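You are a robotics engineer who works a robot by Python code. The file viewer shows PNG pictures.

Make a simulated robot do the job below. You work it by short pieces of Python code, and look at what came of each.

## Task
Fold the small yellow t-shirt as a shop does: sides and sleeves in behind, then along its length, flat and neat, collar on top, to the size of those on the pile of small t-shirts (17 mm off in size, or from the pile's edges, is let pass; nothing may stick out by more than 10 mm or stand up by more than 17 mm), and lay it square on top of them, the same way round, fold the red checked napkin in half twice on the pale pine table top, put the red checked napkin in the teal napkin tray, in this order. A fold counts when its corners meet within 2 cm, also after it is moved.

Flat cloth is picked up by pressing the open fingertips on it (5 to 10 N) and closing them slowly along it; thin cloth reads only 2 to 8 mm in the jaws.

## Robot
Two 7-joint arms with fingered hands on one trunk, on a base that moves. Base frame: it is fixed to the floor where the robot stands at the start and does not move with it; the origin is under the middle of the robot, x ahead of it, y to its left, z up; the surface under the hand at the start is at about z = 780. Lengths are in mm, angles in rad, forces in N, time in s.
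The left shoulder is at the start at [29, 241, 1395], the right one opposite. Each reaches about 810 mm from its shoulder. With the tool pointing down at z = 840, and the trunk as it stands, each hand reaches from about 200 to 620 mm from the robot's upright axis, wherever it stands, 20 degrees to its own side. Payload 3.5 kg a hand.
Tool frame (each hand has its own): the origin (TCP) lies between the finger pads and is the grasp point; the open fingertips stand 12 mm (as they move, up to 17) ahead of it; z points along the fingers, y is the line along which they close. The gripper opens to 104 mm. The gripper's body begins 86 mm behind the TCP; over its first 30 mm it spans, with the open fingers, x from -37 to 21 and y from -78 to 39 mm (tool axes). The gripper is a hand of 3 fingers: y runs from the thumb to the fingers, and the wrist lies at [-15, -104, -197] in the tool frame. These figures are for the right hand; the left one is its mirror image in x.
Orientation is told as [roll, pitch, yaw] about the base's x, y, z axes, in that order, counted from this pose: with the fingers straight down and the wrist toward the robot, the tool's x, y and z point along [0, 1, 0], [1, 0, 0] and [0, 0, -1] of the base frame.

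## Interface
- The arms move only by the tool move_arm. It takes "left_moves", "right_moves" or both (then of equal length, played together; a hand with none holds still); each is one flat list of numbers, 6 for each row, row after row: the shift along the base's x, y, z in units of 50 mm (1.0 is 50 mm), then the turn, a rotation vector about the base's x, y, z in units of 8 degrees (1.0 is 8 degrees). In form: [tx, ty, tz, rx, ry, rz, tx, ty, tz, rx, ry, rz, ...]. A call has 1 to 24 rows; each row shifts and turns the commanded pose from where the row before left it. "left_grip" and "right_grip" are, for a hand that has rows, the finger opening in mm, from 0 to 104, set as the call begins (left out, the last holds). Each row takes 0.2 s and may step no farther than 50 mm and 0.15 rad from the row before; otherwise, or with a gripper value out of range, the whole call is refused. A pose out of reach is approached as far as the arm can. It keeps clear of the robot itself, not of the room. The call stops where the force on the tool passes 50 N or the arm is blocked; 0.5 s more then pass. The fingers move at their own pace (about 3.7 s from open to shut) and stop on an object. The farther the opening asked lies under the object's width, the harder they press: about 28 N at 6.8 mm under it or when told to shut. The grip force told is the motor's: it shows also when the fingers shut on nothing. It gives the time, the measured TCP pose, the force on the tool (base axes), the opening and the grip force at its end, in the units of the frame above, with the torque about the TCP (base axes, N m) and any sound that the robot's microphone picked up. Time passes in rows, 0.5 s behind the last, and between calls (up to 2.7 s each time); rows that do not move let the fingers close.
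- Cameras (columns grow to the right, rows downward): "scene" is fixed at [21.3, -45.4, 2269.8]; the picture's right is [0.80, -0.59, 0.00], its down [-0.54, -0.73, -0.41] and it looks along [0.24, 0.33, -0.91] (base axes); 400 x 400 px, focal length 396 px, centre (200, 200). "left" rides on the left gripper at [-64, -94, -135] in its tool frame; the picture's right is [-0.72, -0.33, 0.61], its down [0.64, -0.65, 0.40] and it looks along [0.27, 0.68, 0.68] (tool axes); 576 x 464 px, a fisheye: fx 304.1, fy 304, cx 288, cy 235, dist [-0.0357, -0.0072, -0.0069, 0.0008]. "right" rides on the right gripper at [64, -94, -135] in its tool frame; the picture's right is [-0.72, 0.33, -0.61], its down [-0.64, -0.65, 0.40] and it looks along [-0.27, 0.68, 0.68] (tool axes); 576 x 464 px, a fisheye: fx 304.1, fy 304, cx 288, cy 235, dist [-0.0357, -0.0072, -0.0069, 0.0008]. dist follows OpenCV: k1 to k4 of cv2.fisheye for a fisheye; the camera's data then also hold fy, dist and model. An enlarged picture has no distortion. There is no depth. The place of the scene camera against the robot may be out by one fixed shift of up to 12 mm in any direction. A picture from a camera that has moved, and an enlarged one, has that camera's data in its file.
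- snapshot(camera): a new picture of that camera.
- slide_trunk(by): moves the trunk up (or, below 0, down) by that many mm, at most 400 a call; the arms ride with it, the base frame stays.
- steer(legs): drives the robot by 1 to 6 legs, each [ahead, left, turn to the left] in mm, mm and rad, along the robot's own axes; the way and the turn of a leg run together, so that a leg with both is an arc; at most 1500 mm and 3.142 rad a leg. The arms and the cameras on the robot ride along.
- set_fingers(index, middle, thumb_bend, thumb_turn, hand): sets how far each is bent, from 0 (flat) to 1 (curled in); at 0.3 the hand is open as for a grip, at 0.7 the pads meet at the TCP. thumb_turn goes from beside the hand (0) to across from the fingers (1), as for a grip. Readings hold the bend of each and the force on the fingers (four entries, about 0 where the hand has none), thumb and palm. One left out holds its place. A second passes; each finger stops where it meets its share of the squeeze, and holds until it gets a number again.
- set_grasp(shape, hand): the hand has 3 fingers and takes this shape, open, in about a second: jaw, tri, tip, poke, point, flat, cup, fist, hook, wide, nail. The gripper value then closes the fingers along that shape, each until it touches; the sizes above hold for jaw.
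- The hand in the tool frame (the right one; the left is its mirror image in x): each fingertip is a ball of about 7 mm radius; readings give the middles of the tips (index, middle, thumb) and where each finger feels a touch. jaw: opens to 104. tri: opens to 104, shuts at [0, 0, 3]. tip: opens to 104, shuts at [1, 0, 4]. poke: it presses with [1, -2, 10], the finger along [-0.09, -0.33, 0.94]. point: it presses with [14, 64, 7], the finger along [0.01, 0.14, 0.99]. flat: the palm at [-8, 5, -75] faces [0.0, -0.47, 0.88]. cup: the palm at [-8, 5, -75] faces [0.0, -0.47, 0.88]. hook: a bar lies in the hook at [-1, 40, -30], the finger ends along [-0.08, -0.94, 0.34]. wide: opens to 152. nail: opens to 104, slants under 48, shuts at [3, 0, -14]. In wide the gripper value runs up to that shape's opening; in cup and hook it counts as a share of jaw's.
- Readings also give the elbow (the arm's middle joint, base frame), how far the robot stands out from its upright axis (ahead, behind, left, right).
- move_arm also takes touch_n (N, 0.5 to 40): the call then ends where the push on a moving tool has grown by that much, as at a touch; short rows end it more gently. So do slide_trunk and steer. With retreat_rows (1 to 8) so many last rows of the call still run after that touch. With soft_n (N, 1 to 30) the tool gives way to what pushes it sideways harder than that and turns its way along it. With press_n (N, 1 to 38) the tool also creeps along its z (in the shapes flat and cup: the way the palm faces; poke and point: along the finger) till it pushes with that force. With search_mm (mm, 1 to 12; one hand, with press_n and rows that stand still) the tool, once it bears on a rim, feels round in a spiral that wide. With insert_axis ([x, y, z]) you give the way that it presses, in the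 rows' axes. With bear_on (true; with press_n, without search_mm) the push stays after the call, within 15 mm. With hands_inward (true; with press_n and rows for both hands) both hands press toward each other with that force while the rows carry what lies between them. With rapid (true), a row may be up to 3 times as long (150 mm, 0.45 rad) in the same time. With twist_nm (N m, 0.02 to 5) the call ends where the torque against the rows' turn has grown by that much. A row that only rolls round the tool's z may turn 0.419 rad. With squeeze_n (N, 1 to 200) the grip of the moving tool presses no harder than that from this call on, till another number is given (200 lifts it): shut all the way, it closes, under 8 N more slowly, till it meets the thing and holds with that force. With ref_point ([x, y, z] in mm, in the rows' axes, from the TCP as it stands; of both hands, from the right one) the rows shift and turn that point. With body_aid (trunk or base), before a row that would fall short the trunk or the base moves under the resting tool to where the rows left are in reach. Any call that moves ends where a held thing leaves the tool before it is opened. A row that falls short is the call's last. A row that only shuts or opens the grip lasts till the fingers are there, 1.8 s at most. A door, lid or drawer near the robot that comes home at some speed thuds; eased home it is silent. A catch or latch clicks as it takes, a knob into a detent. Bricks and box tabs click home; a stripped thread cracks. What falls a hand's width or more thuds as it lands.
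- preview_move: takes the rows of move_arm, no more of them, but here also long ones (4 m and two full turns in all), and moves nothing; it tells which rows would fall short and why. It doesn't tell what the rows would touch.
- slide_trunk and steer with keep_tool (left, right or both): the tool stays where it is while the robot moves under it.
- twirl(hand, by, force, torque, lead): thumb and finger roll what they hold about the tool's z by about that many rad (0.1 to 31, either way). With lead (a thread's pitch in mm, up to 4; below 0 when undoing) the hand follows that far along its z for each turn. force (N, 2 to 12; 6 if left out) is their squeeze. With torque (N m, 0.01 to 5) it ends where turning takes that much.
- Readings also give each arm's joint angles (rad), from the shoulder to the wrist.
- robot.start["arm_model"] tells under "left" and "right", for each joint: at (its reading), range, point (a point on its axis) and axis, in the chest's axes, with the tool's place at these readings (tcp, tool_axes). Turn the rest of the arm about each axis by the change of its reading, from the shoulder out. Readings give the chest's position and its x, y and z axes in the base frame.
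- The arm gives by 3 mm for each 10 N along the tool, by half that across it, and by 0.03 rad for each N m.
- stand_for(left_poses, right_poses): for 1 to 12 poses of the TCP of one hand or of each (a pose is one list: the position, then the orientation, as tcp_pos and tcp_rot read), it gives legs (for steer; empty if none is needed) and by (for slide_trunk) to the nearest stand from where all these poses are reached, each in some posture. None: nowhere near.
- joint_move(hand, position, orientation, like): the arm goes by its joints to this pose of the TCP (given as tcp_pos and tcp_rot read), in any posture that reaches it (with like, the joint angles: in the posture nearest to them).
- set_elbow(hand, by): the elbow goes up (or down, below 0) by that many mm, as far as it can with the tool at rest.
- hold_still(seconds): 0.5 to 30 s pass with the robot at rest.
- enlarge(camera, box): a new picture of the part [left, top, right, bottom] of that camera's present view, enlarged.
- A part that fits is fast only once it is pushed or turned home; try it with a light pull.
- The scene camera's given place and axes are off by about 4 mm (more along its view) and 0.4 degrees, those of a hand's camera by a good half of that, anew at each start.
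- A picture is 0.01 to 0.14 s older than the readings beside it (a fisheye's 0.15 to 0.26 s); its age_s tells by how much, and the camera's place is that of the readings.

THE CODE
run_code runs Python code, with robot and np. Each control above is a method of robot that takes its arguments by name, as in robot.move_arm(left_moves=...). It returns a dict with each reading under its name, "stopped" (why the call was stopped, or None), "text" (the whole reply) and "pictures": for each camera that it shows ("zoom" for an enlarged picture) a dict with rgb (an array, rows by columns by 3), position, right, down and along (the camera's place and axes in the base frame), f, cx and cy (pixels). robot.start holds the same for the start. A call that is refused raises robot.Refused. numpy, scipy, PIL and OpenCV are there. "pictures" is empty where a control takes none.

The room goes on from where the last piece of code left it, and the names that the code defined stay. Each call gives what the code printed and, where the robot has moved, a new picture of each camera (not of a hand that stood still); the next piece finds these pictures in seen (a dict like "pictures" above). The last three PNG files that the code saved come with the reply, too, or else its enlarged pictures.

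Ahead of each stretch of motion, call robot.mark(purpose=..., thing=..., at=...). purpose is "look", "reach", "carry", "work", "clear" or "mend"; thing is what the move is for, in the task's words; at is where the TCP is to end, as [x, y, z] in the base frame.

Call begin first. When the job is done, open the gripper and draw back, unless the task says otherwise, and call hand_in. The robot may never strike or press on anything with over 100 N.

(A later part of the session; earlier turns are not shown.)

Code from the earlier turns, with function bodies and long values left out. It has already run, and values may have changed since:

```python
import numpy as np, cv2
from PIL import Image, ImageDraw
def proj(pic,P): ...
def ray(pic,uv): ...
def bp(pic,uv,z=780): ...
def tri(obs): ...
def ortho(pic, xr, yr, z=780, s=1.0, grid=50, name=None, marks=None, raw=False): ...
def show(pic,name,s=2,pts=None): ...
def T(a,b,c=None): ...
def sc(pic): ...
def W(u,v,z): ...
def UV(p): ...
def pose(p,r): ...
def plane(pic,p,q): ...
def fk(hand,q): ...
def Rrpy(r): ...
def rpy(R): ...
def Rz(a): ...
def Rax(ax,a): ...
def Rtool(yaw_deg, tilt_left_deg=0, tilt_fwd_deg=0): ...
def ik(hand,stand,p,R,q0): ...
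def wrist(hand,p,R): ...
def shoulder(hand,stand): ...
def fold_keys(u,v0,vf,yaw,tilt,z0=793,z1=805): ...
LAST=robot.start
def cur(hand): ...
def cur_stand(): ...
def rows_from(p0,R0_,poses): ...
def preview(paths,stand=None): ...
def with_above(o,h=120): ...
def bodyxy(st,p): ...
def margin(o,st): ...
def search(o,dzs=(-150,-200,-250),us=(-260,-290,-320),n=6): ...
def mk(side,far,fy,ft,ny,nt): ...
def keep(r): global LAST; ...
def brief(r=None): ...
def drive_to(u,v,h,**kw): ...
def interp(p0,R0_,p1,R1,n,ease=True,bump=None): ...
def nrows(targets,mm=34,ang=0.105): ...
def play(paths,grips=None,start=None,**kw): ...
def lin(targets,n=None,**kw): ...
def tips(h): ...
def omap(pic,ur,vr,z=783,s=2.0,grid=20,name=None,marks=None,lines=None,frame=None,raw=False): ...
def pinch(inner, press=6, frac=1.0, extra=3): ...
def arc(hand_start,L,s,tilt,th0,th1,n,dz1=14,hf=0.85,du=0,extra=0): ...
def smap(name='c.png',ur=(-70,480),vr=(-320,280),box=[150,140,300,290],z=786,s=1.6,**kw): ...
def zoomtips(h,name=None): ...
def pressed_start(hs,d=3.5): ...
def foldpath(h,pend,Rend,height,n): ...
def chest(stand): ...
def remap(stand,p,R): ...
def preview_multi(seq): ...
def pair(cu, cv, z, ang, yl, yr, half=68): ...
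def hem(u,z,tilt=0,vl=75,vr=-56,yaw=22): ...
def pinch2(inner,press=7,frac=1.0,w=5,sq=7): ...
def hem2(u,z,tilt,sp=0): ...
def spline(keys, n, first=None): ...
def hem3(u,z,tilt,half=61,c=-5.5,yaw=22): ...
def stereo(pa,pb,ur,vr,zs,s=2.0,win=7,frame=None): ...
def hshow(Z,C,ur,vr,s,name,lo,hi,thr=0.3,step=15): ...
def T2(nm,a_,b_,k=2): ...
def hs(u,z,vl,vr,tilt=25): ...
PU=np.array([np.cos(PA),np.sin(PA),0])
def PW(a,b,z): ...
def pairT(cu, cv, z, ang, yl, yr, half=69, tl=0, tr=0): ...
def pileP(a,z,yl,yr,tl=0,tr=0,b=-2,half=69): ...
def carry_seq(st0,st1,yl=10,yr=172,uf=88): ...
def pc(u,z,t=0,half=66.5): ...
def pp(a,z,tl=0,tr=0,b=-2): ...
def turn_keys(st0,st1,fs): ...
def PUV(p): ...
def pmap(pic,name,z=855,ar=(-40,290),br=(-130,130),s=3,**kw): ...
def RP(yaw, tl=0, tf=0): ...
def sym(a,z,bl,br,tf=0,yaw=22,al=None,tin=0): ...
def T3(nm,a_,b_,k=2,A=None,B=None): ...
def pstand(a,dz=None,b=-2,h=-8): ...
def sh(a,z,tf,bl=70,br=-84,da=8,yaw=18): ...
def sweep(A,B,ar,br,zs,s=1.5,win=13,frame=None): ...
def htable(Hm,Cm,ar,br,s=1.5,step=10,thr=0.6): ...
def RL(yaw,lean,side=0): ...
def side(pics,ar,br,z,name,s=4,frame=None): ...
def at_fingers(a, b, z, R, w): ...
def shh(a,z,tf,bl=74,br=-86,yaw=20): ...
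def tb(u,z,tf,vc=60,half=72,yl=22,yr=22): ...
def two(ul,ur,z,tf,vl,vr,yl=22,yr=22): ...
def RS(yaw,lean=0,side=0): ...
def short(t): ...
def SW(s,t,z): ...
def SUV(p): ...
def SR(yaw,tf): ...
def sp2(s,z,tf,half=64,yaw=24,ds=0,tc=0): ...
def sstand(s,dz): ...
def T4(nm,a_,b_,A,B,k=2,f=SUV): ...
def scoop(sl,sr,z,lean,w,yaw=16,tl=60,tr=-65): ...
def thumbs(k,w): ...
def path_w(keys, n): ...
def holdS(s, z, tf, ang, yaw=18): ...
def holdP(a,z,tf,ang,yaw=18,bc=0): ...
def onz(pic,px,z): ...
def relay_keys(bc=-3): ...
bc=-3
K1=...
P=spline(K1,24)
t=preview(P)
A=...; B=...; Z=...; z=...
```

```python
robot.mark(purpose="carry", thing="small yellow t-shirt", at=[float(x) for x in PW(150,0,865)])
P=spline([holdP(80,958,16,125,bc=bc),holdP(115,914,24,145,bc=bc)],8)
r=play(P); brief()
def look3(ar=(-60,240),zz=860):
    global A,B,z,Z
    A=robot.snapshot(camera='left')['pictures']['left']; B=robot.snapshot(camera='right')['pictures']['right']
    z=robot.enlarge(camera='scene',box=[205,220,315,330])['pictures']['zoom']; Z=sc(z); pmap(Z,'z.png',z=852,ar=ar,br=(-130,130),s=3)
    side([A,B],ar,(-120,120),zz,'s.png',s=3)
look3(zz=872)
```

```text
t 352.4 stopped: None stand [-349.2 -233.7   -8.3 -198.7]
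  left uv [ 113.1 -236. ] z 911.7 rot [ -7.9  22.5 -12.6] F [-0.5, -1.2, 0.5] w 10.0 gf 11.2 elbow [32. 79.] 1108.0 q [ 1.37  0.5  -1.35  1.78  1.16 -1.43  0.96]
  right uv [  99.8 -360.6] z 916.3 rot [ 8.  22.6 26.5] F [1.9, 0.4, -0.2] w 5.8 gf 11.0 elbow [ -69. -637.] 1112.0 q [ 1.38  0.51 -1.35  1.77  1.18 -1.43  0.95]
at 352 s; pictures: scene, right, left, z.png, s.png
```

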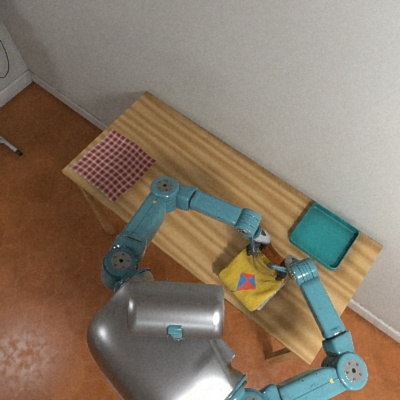

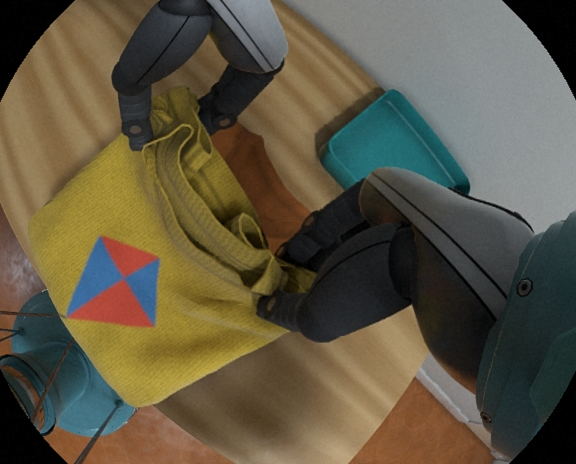

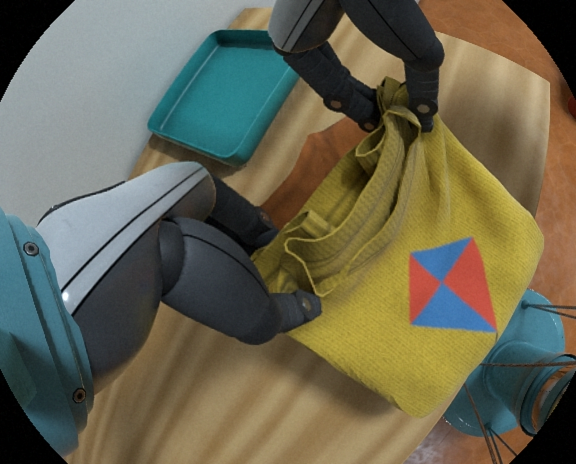

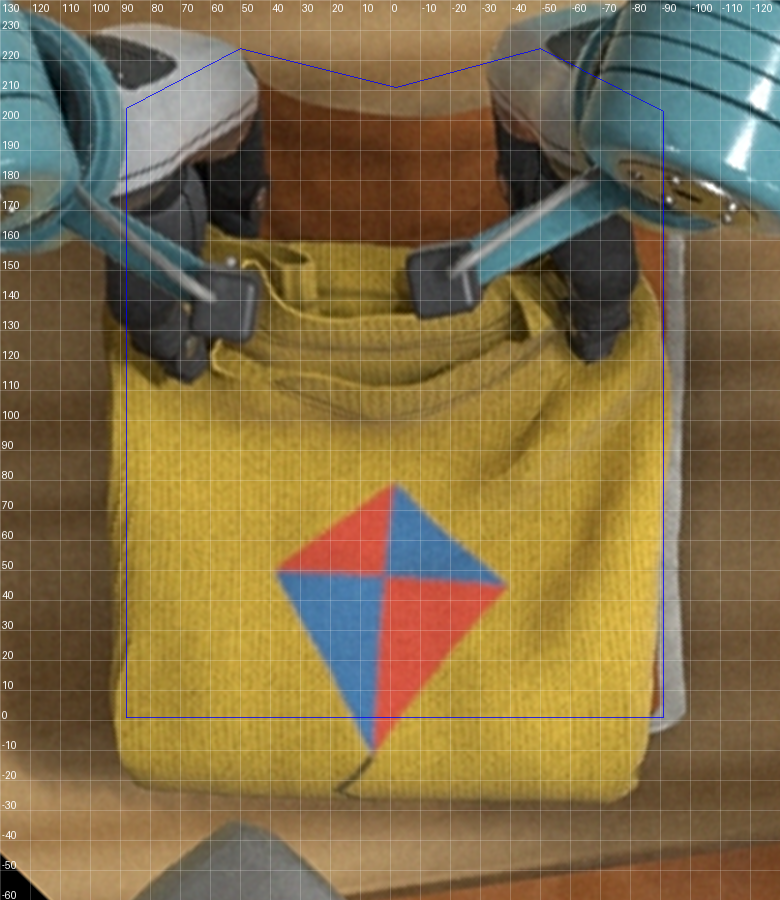

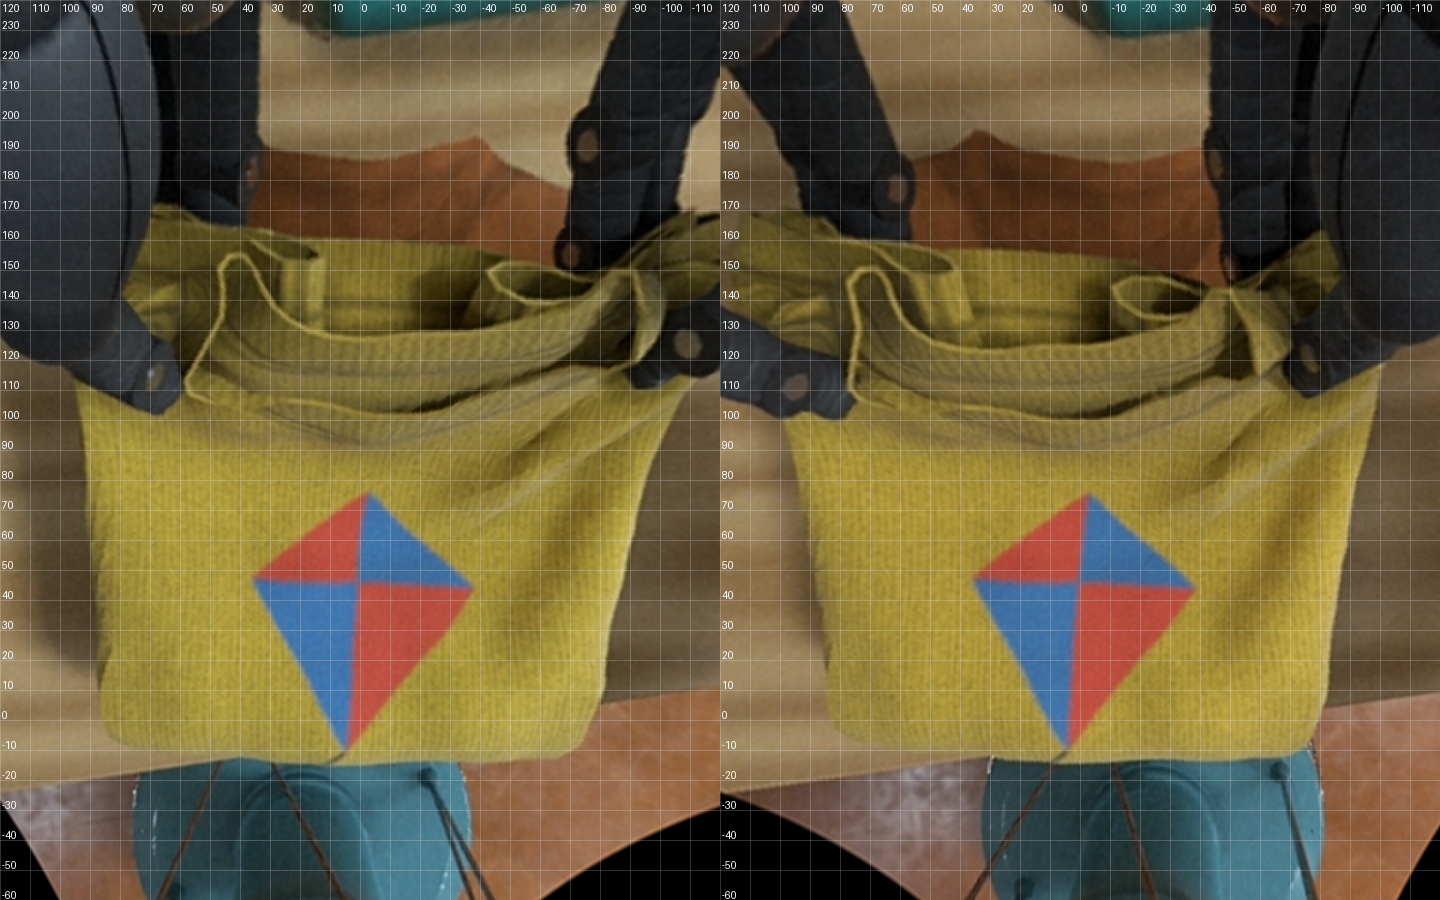

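```python
P=spline([holdP(142,892,30,160,bc=bc),holdP(164,868,37,175,bc=bc)],8)
print(preview(P))
r=play(P); brief(); look3(zz=870)
```

```text
every row is in reach
t 354.5 stopped: None stand [-349.2 -233.7   -8.3 -198.7]
  left uv [ 160.3 -242.7] z 868.7 rot [-13.2  35.3 -15.1] F [-0.7, -1.2, 0.5] w 10.0 gf 11.4 elbow [39. 18.] 1096.0 q [ 1.35  0.29 -1.34  1.2   1.35 -1.44  0.61]
  right uv [ 149.4 -367.3] z 868.4 rot [13.  35.1 29.3] F [1.8, 0.3, -0.1] w 5.8 gf 10.7 elbow [ -44. -577.] 1098.0 q [ 1.35  0.29 -1.34  1.16  1.36 -1.43  0.57]
at 355 s; pictures: scene, right, left, z.png, s.png
```

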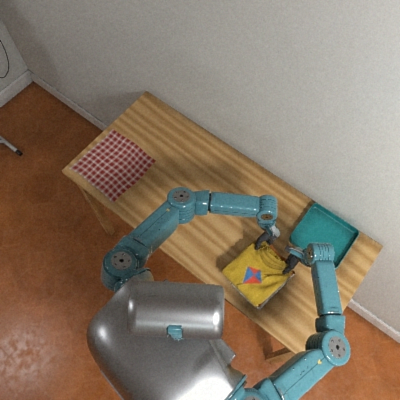

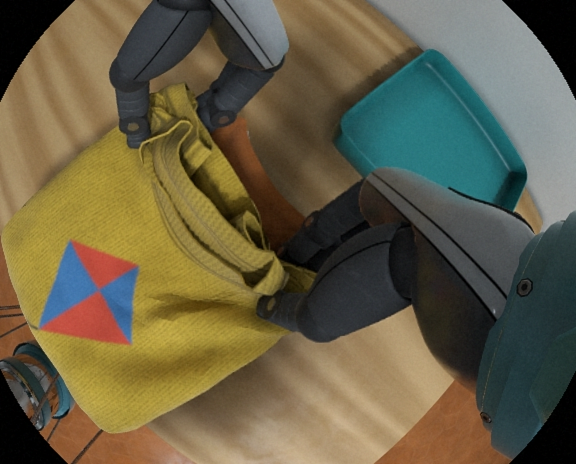

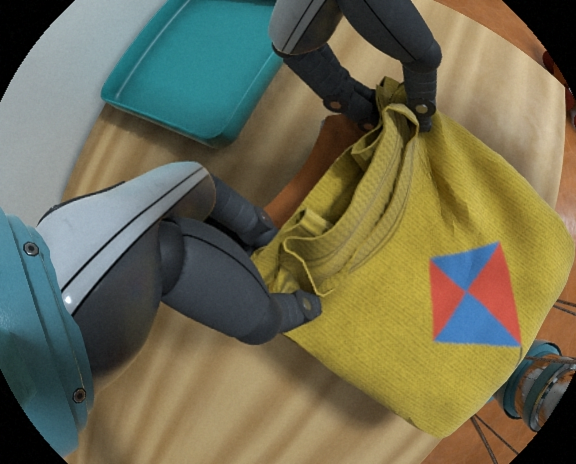

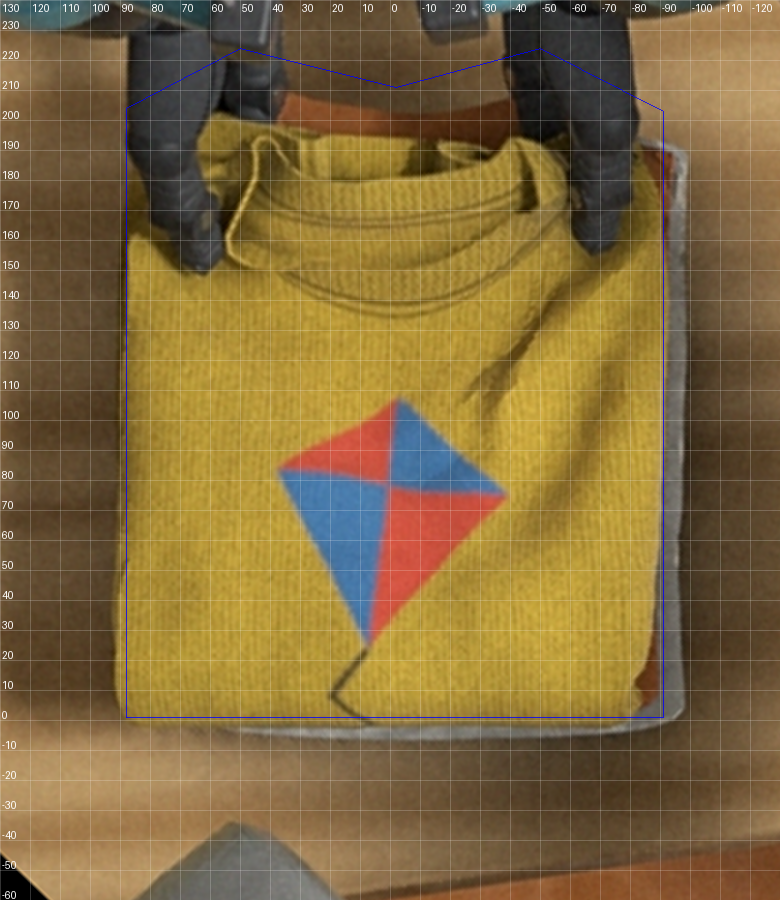

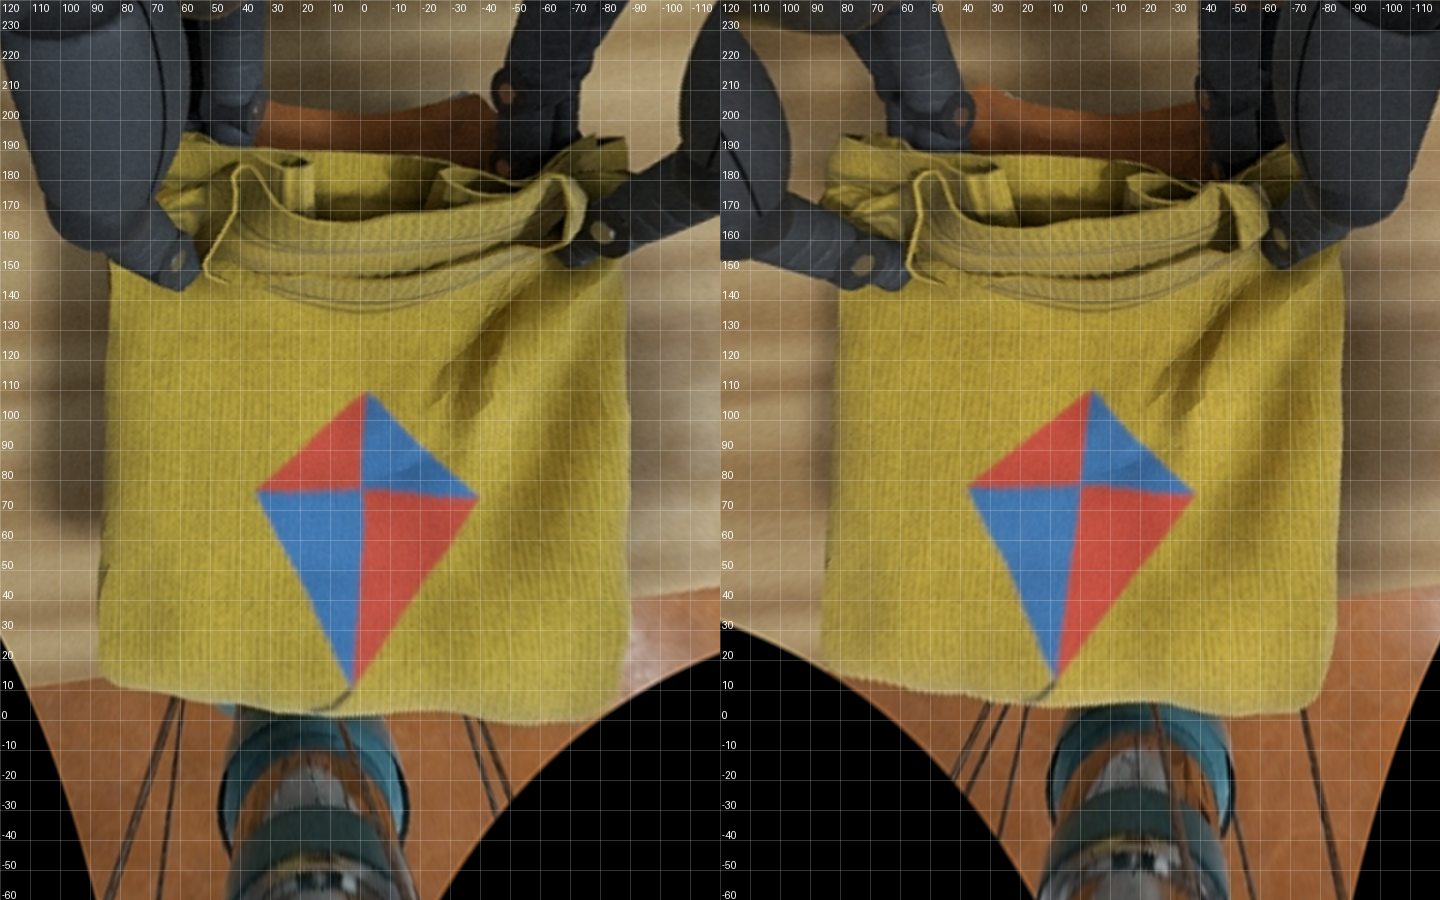

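```python
th0={h:tips(h)[2] for h in ('left','right')}
for h in th0: print(h,[(PUV(t).round(0),round(t[2])) for t in tips(h)])
YW={'left':-18,'right':18}
def thumb_pose(h,pt,w,tf,yaw=None):
    R=RP(YW[h] if yaw is None else yaw,0,tf); return (pt-R@np.array([0,-(w/2+8),3]),R)
n=9; P={}
for h in th0:
    p0,R0_=cur(h); w0=2*(-(R0_.T@(th0[h]-p0))[1]-8); ps=[]
    for i in range(1,n+1):
        w=min(52,w0+5.6*i); f=min(1,i/6); f=f*f*(3-2*f)
        pt=th0[h].copy(); pt[2]+=(870-th0[h][2])*i/n
        ps.append(thumb_pose(h,pt,w,37-19*f))
    P[h]=ps; print(h,w0,[ (PUV(p).round(0),round(p[2])) for p,_ in ps])
print(preview(P))
```

```text
left [(array([164.,  52.]), 862), (array([169.,  67.]), 859), (array([150.,  62.]), 874)]
right [(array([169., -56.]), 862), (array([175., -72.]), 858), (array([159., -67.]), 873)]
left 7.200000000000017 [(array([163.,  58.]), 868), (array([166.,  57.]), 867), (array([169.,  56.]), 866), (array([171.,  55.]), 866), (array([174.,  54.]), 866), (array([177.,  53.]), 866), (array([179.,  53.]), 865), (array([182.,  52.]), 863), (array([182.,  52.]), 863)]
right 3.1999999999999673 [(array([170., -64.]), 868), (array([173., -63.]), 867), (array([175., -62.]), 867), (array([178., -61.]), 867), (array([181., -60.]), 867), (array([183., -59.]), 866), (array([186., -58.]), 865), (array([189., -57.]), 864), (array([190., -57.]), 863)]
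every row is in reach
at 355 s; pictures: scene
```

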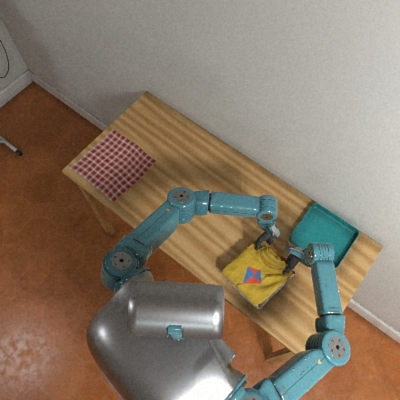

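```python
robot.mark(purpose="clear", thing="small yellow t-shirt", at=[float(x) for x in PW(186,0,863)])
r=play(P,grips={'left':52,'right':52}); brief(); look3(zz=868)
for h in th0: print(h,[(PUV(t).round(0),round(t[2])) for t in tips(h)])
show(A,'l.png',2)
```

```text
t 356.6 stopped: None stand [-349.2 -233.7   -8.3 -198.3]
  left uv [ 180.4 -253. ] z 862.6 rot [ -5.6  17.1 -11.6] F [-0.2, -0.8, 0.8] w 50.3 gf 0.0 elbow [34. 47.] 1094.0 q [ 1.34  0.39 -1.41  1.48  1.04 -1.24  0.82]
  right uv [ 173.6 -362.1] z 862.8 rot [ 5.6 17.3 26. ] F [1.7, -0.2, -0.3] w 51.6 gf 0.1 elbow [ -56. -604.] 1095.0 q [ 1.34  0.39 -1.4   1.44  1.06 -1.24  0.78]
left [(array([209.,  36.]), 849), (array([214.,  52.]), 848), (array([150.,  63.]), 869)]
right [(array([216., -42.]), 850), (array([222., -57.]), 848), (array([159., -68.]), 870)]
at 357 s; pictures: scene, right, left, z.png, s.png, l.png
```

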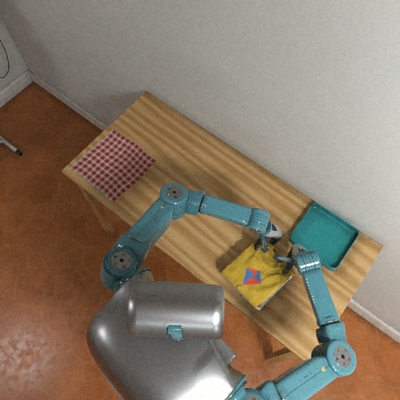

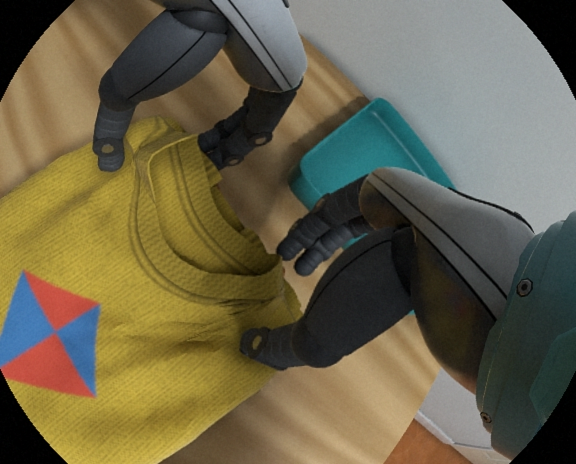

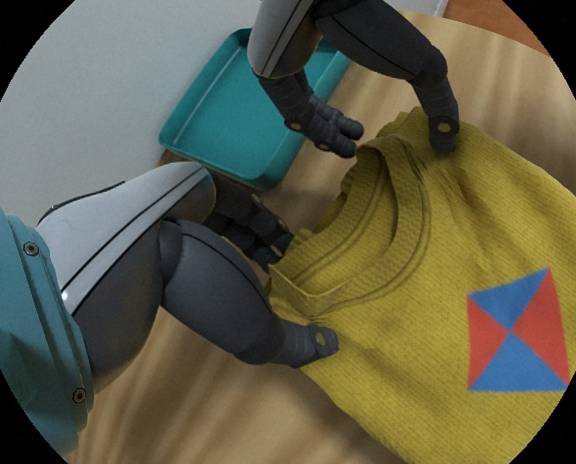

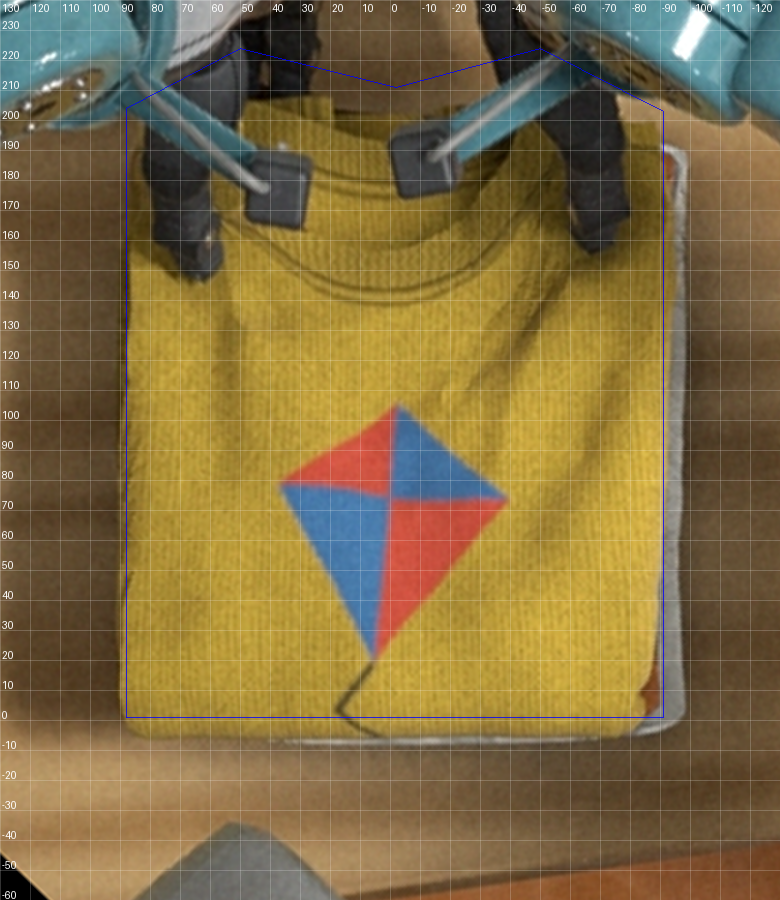

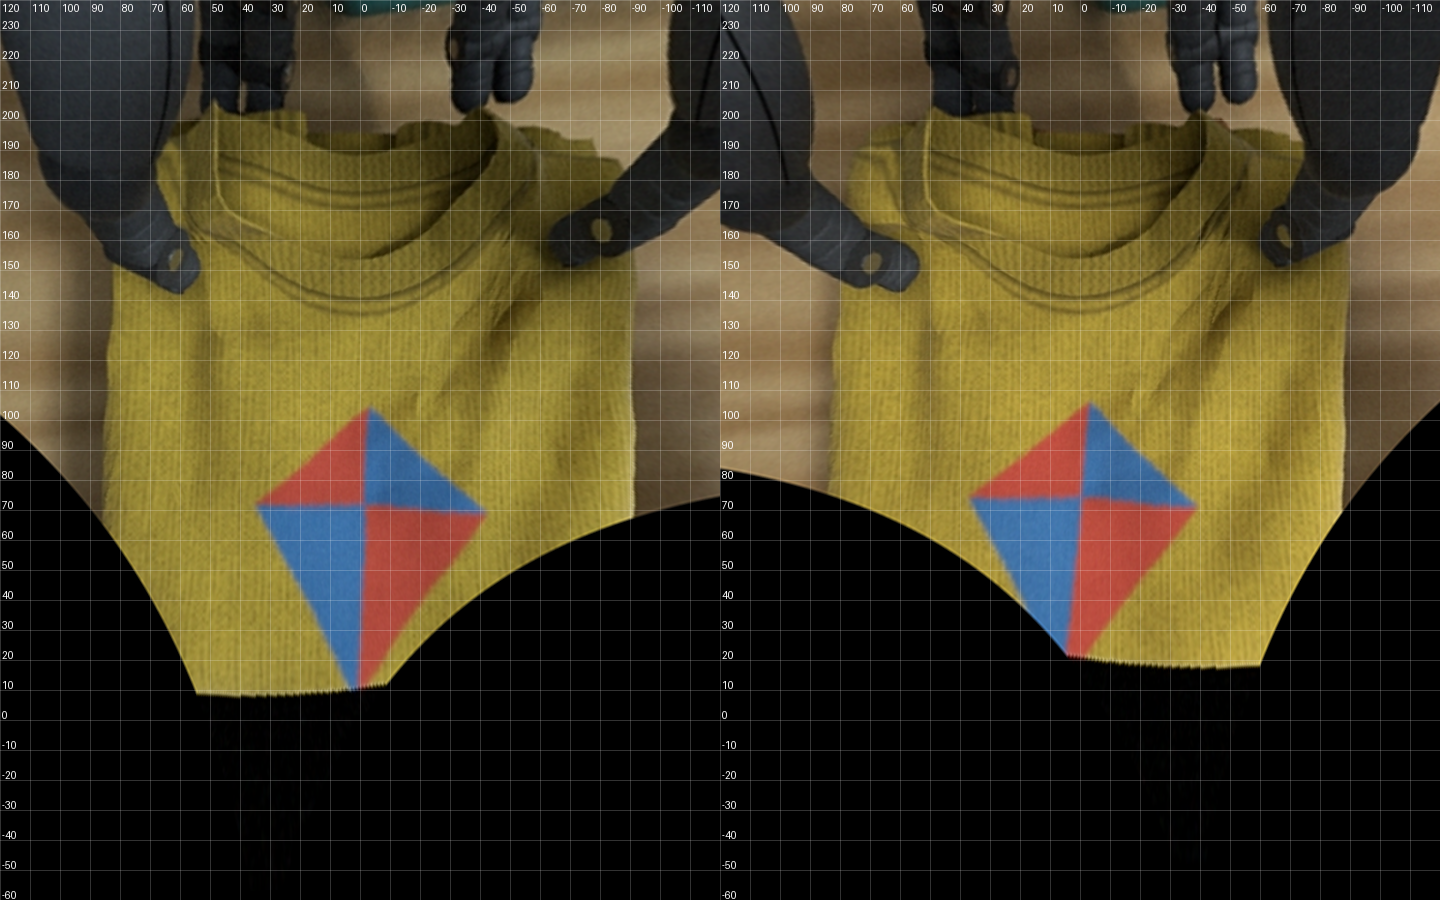

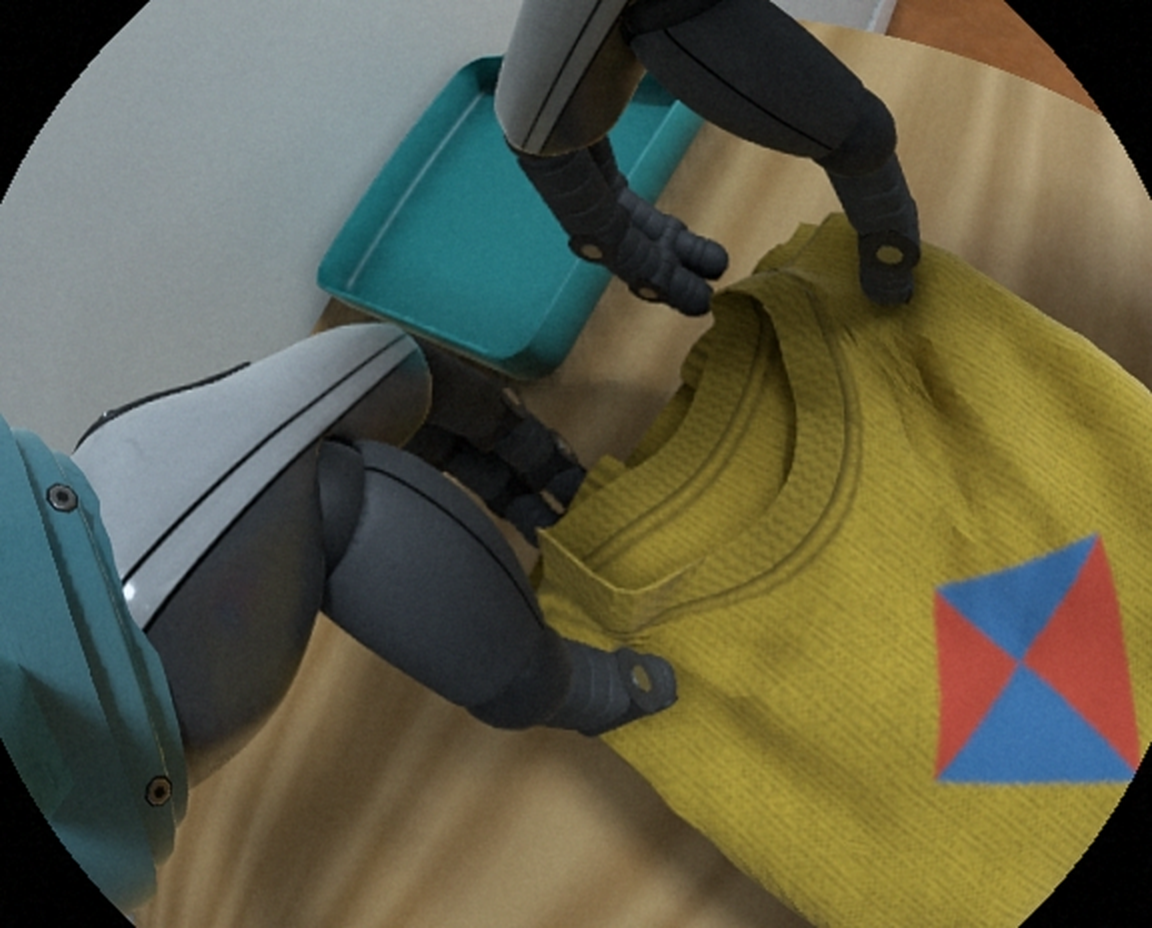

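```python
zl=robot.enlarge(camera='left',box=[250,90,560,400])['pictures']['zoom']; zr=robot.enlarge(camera='right',box=[16,90,326,400])['pictures']['zoom']
Hm,Cm=sweep(zl,zr,(50,220),(-100,100),np.arange(835,905,1.5)); htable(Hm,Cm,(50,220),(-100,100),thr=0.5)
Image.fromarray(zl['rgb']).resize((1152,1152),Image.LANCZOS).save('zl.png');Image.fromarray(zr['rgb']).resize((1152,1152),Image.LANCZOS).save('zr.png')
print({k:v for k,v in LAST.items() if 'finger' in k or 'touch' in k})
```

```text
95   85   75   65   55   45   35   25   15    5   -5  -15  -25  -35  -45  -55  -65  -75  -85  -95
 215    .    .    .    .    .  835  847  854  856  841  850  893  856  856  854  854  849    .    .    .
 205    .    .    .    .    .    .  862  862  859  854  850  853  860  857    .  860  859    .    .    .
 195    .    .    .    .    .  874  865  863  860  859  856  853  862  898  874  871  863    .    .    .
 185    .    .    .    .  872  877  863  863  860  859  859  848  862  877  877  874    .    .    .    .
 175    .    .    .    .  872  878  863  860  859  857  857  860  869  874  875  875    .    .    .    .
 165    .    .    .    .  871  877  871  859  857  857  866  868  866  871  872  879    .    .    .    .
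 155    .    .    .  892  866  859  859  860  862  862  874  869  868  872  871  871  904  904    .    .
 145  904    .  887  889  868  860  860  859  859  854  841  878  871  869  869  872  875  904  901  890
 135  859  859  860  860  862  863  862  863  859  857  850  880  868  866  871  877  877  877  875  886
 125  859  860  862  862  863  868  865  867  868  868  868  869  868  868  875  875  877  877  875  874
 115  859  860  863  862  863  869    .    .  868    .    .  874  872  874  875  875  875  877  875  874
 105  859  859    .  865  863  869  835    .    .  874    .  872  872  875  877    .  877  878  875  875
  95  856  856    .    .    .  835    .    .  878  874  865  862  872  877  875  874  877  880  877  877
  85  856  856    .    .  868  872    .  883  881  868  868  865  865  875    .  877  877  880  878  877
  75  860  865    .  871    .  872    .    .    .  889  871    .  865  868  895  889    .  880  880  878
  65  859  860    .    .    .    .    .  871    .  874  873  889  886  886  887    .    .  880  878  877
  55  856  859    .    .    .    .    .  871  874  875  877  886  887    .    .  874    .  880  880  877
{'left_finger forces': [0.1, 0.0, 0.1, 0.0, 0.1, 0.1], 'left_fingertips': [[-6.1, 33.6, 4.0], [10.9, 32.8, 3.9], [0.1, -33.7, 3.7]], 'right_finger forces': [0.1, 0.0, 0.1, 0.0, 0.0, 0.1], 'right_fingertips': [[5.8, 31.8, 4.3], [-10.7, 32.7, 4.1], [-0.5, -33.5, 2.7]]}
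at 358 s; pictures: zl.png, zr.png
```

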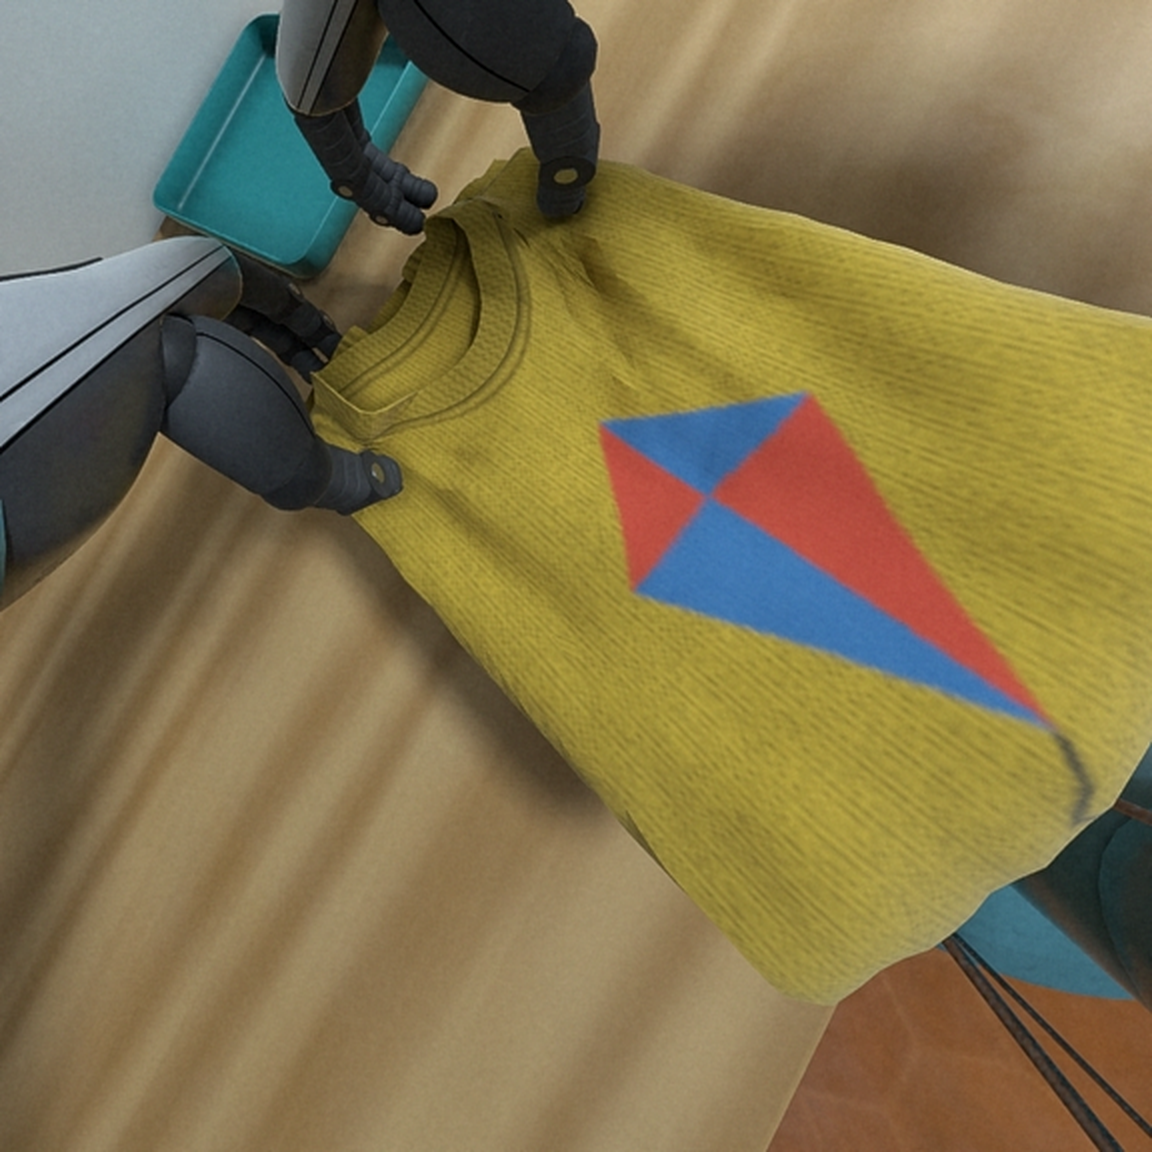

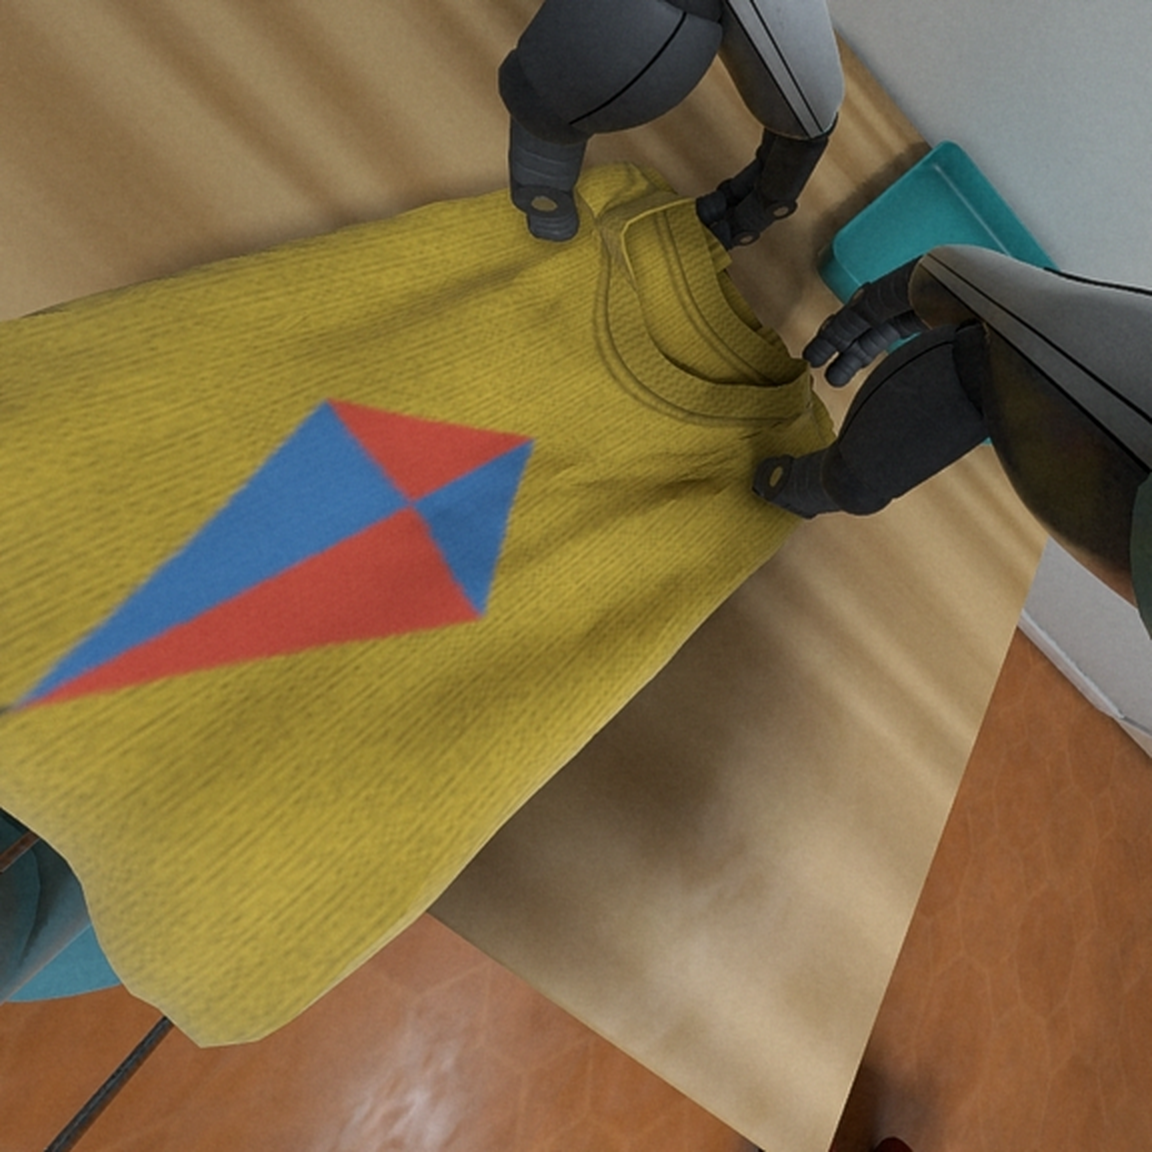

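```python
robot.mark(purpose="work", thing="small yellow t-shirt", at=[float(x) for x in PW(200,0,856)])
th1={h:tips(h)[2] for h in th0}; zt={'left':857,'right':862}; P={}
for h in th1:
    ps=[]
    for i,(da,fz,tf) in enumerate([(0.5,.35,15.5),(1,.7,13),(3,1,11),(6,1,10),(9,1,10),(12,1,10),(15,1,10)]):
        pt=th1[h]+PU*da; pt[2]+=(zt[h]-th1[h][2])*fz
        ps.append(thumb_pose(h,pt,51,tf))
    P[h]=ps
print(preview(P))
r=play(P); brief(); look3(zz=866)
for h in th0: print(h,[(PUV(t).round(0),round(t[2])) for t in tips(h)],LAST[h+'_finger forces'])
```

```text
every row is in reach
t 360.3 stopped: None stand [-349.2 -233.7   -8.3 -198.2]
  left uv [ 195.9 -255.1] z 854.5 rot [ -3.2   9.6 -11. ] F [-0.9, 0.2, -0.1] w 51.4 gf 0.1 elbow [30. 55.] 1087.0 q [ 1.31  0.41 -1.44  1.54  0.88 -1.17  0.89]
  right uv [ 189.9 -364.7] z 859.9 rot [ 3.2  9.3 25.4] F [0.9, 0.1, -0.3] w 51.6 gf 0.1 elbow [ -62. -610.] 1090.0 q [ 1.32  0.41 -1.42  1.51  0.9  -1.16  0.85]
left [(array([227.,  36.]), 845), (array([231.,  53.]), 845), (array([165.,  63.]), 856)] [0.1, 0.0, 0.0, 0.0, 0.0, 0.1]
right [(array([234., -42.]), 851), (array([240., -57.]), 850), (array([175., -68.]), 863)] [0.0, 0.0, 0.1, 0.0, 0.1, 0.0]
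at 360 s; pictures: scene, right, left, z.png, s.png
```

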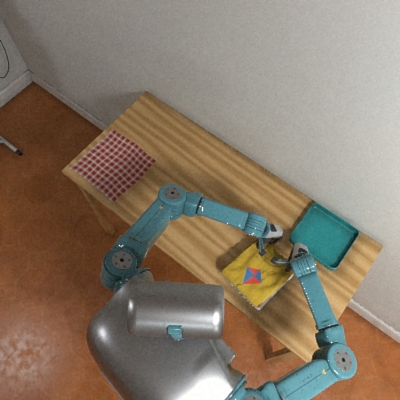

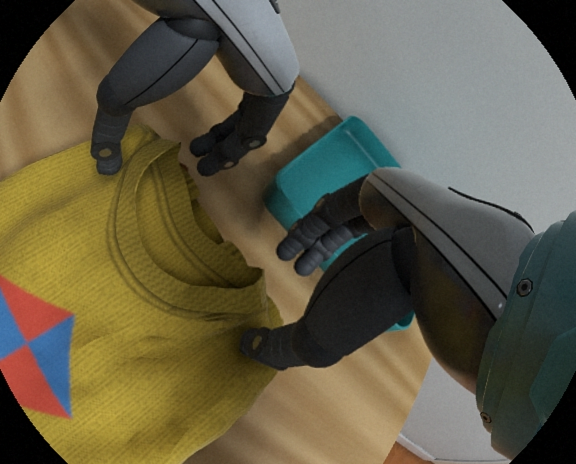

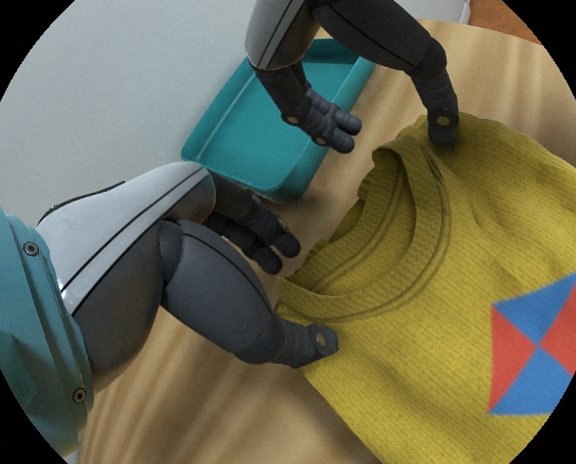

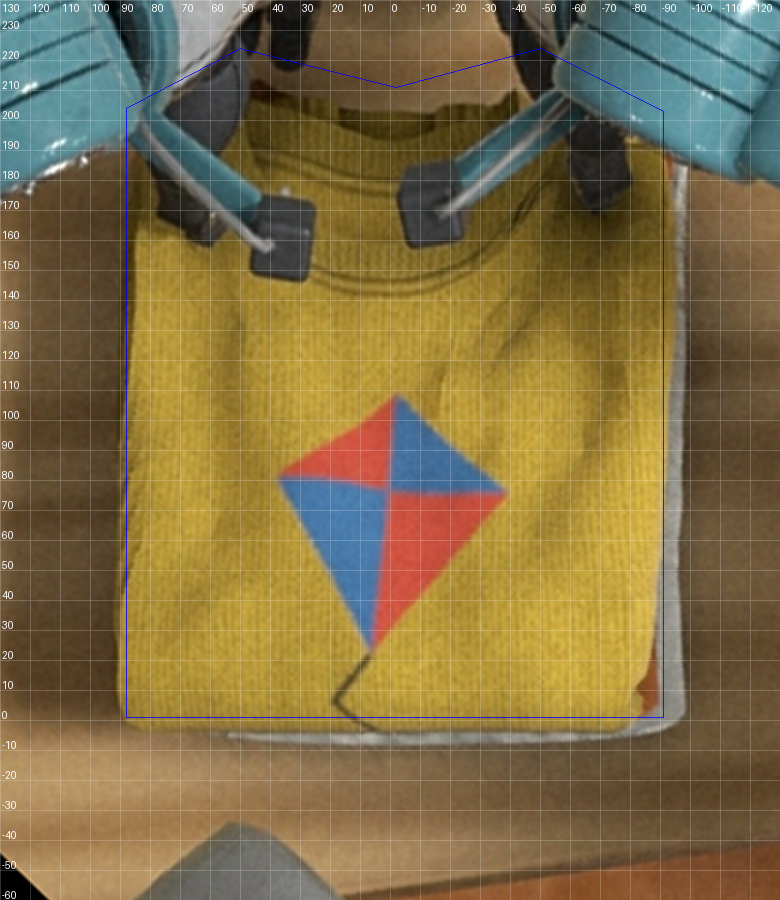

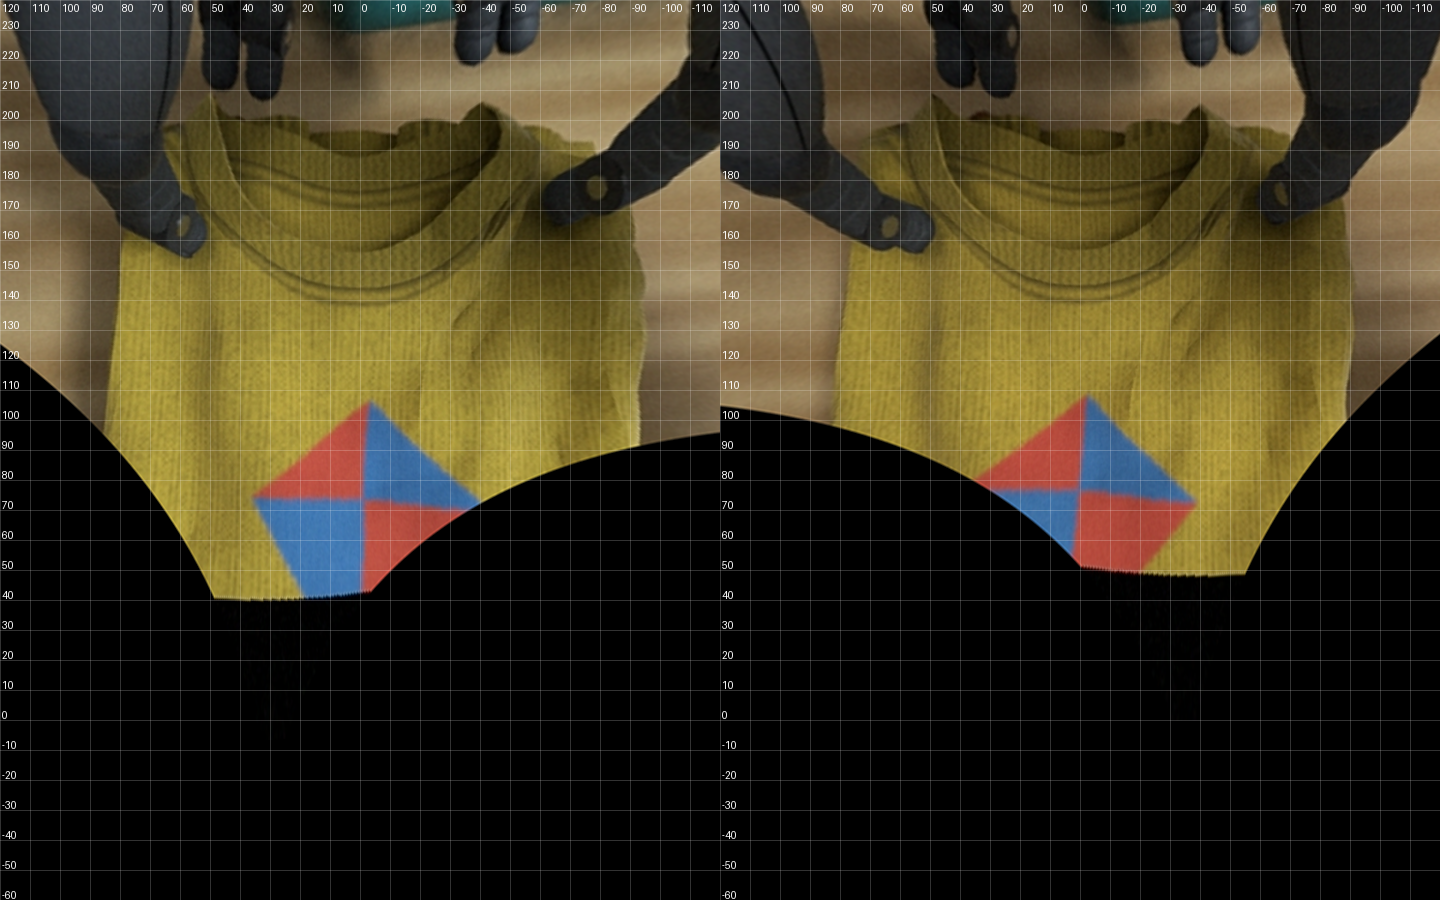

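```python
th1={h:tips(h)[2] for h in th0}; zt={'left':847,'right':851}; P={}
for h in th1:
    ps=[]
    for i,(da,fz,tf) in enumerate([(0,.35,8),(0,.7,6),(0,1,4)]):
        pt=th1[h]+PU*da; pt[2]+=(zt[h]-th1[h][2])*fz
        ps.append(thumb_pose(h,pt,51,tf))
    P[h]=ps
r=play(P); brief()
for h in th0: print(h,[(PUV(t).round(0),round(t[2])) for t in tips(h)],LAST[h+'_finger forces'])
```

```text
t 361.9 stopped: None stand [-349.2 -233.7   -8.3 -198.2]
  left uv [ 195.8 -255.7] z 847.1 rot [ -1.1   3.8 -11.2] F [-0.5, -0.1, 0.7] w 51.2 gf 0.0 elbow [25. 62.] 1078.0 q [ 1.27  0.44 -1.46  1.62  0.72 -1.14  0.97]
  right uv [ 189.3 -365.3] z 851.7 rot [ 1.2  4.  25.2] F [1.2, 0.0, 0.3] w 51.7 gf 0.1 elbow [ -70. -618.] 1081.0 q [ 1.28  0.44 -1.44  1.59  0.75 -1.13  0.94]
left [(array([227.,  35.]), 841), (array([232.,  52.]), 841), (array([165.,  62.]), 846)] [0.0, 0.0, 0.0, 0.0, 0.1, 0.0]
right [(array([234., -42.]), 845), (array([240., -58.]), 845), (array([175., -69.]), 851)] [0.0, 0.1, 0.0, 0.0, 0.1, 0.0]
at 362 s; pictures: scene, right, left
```

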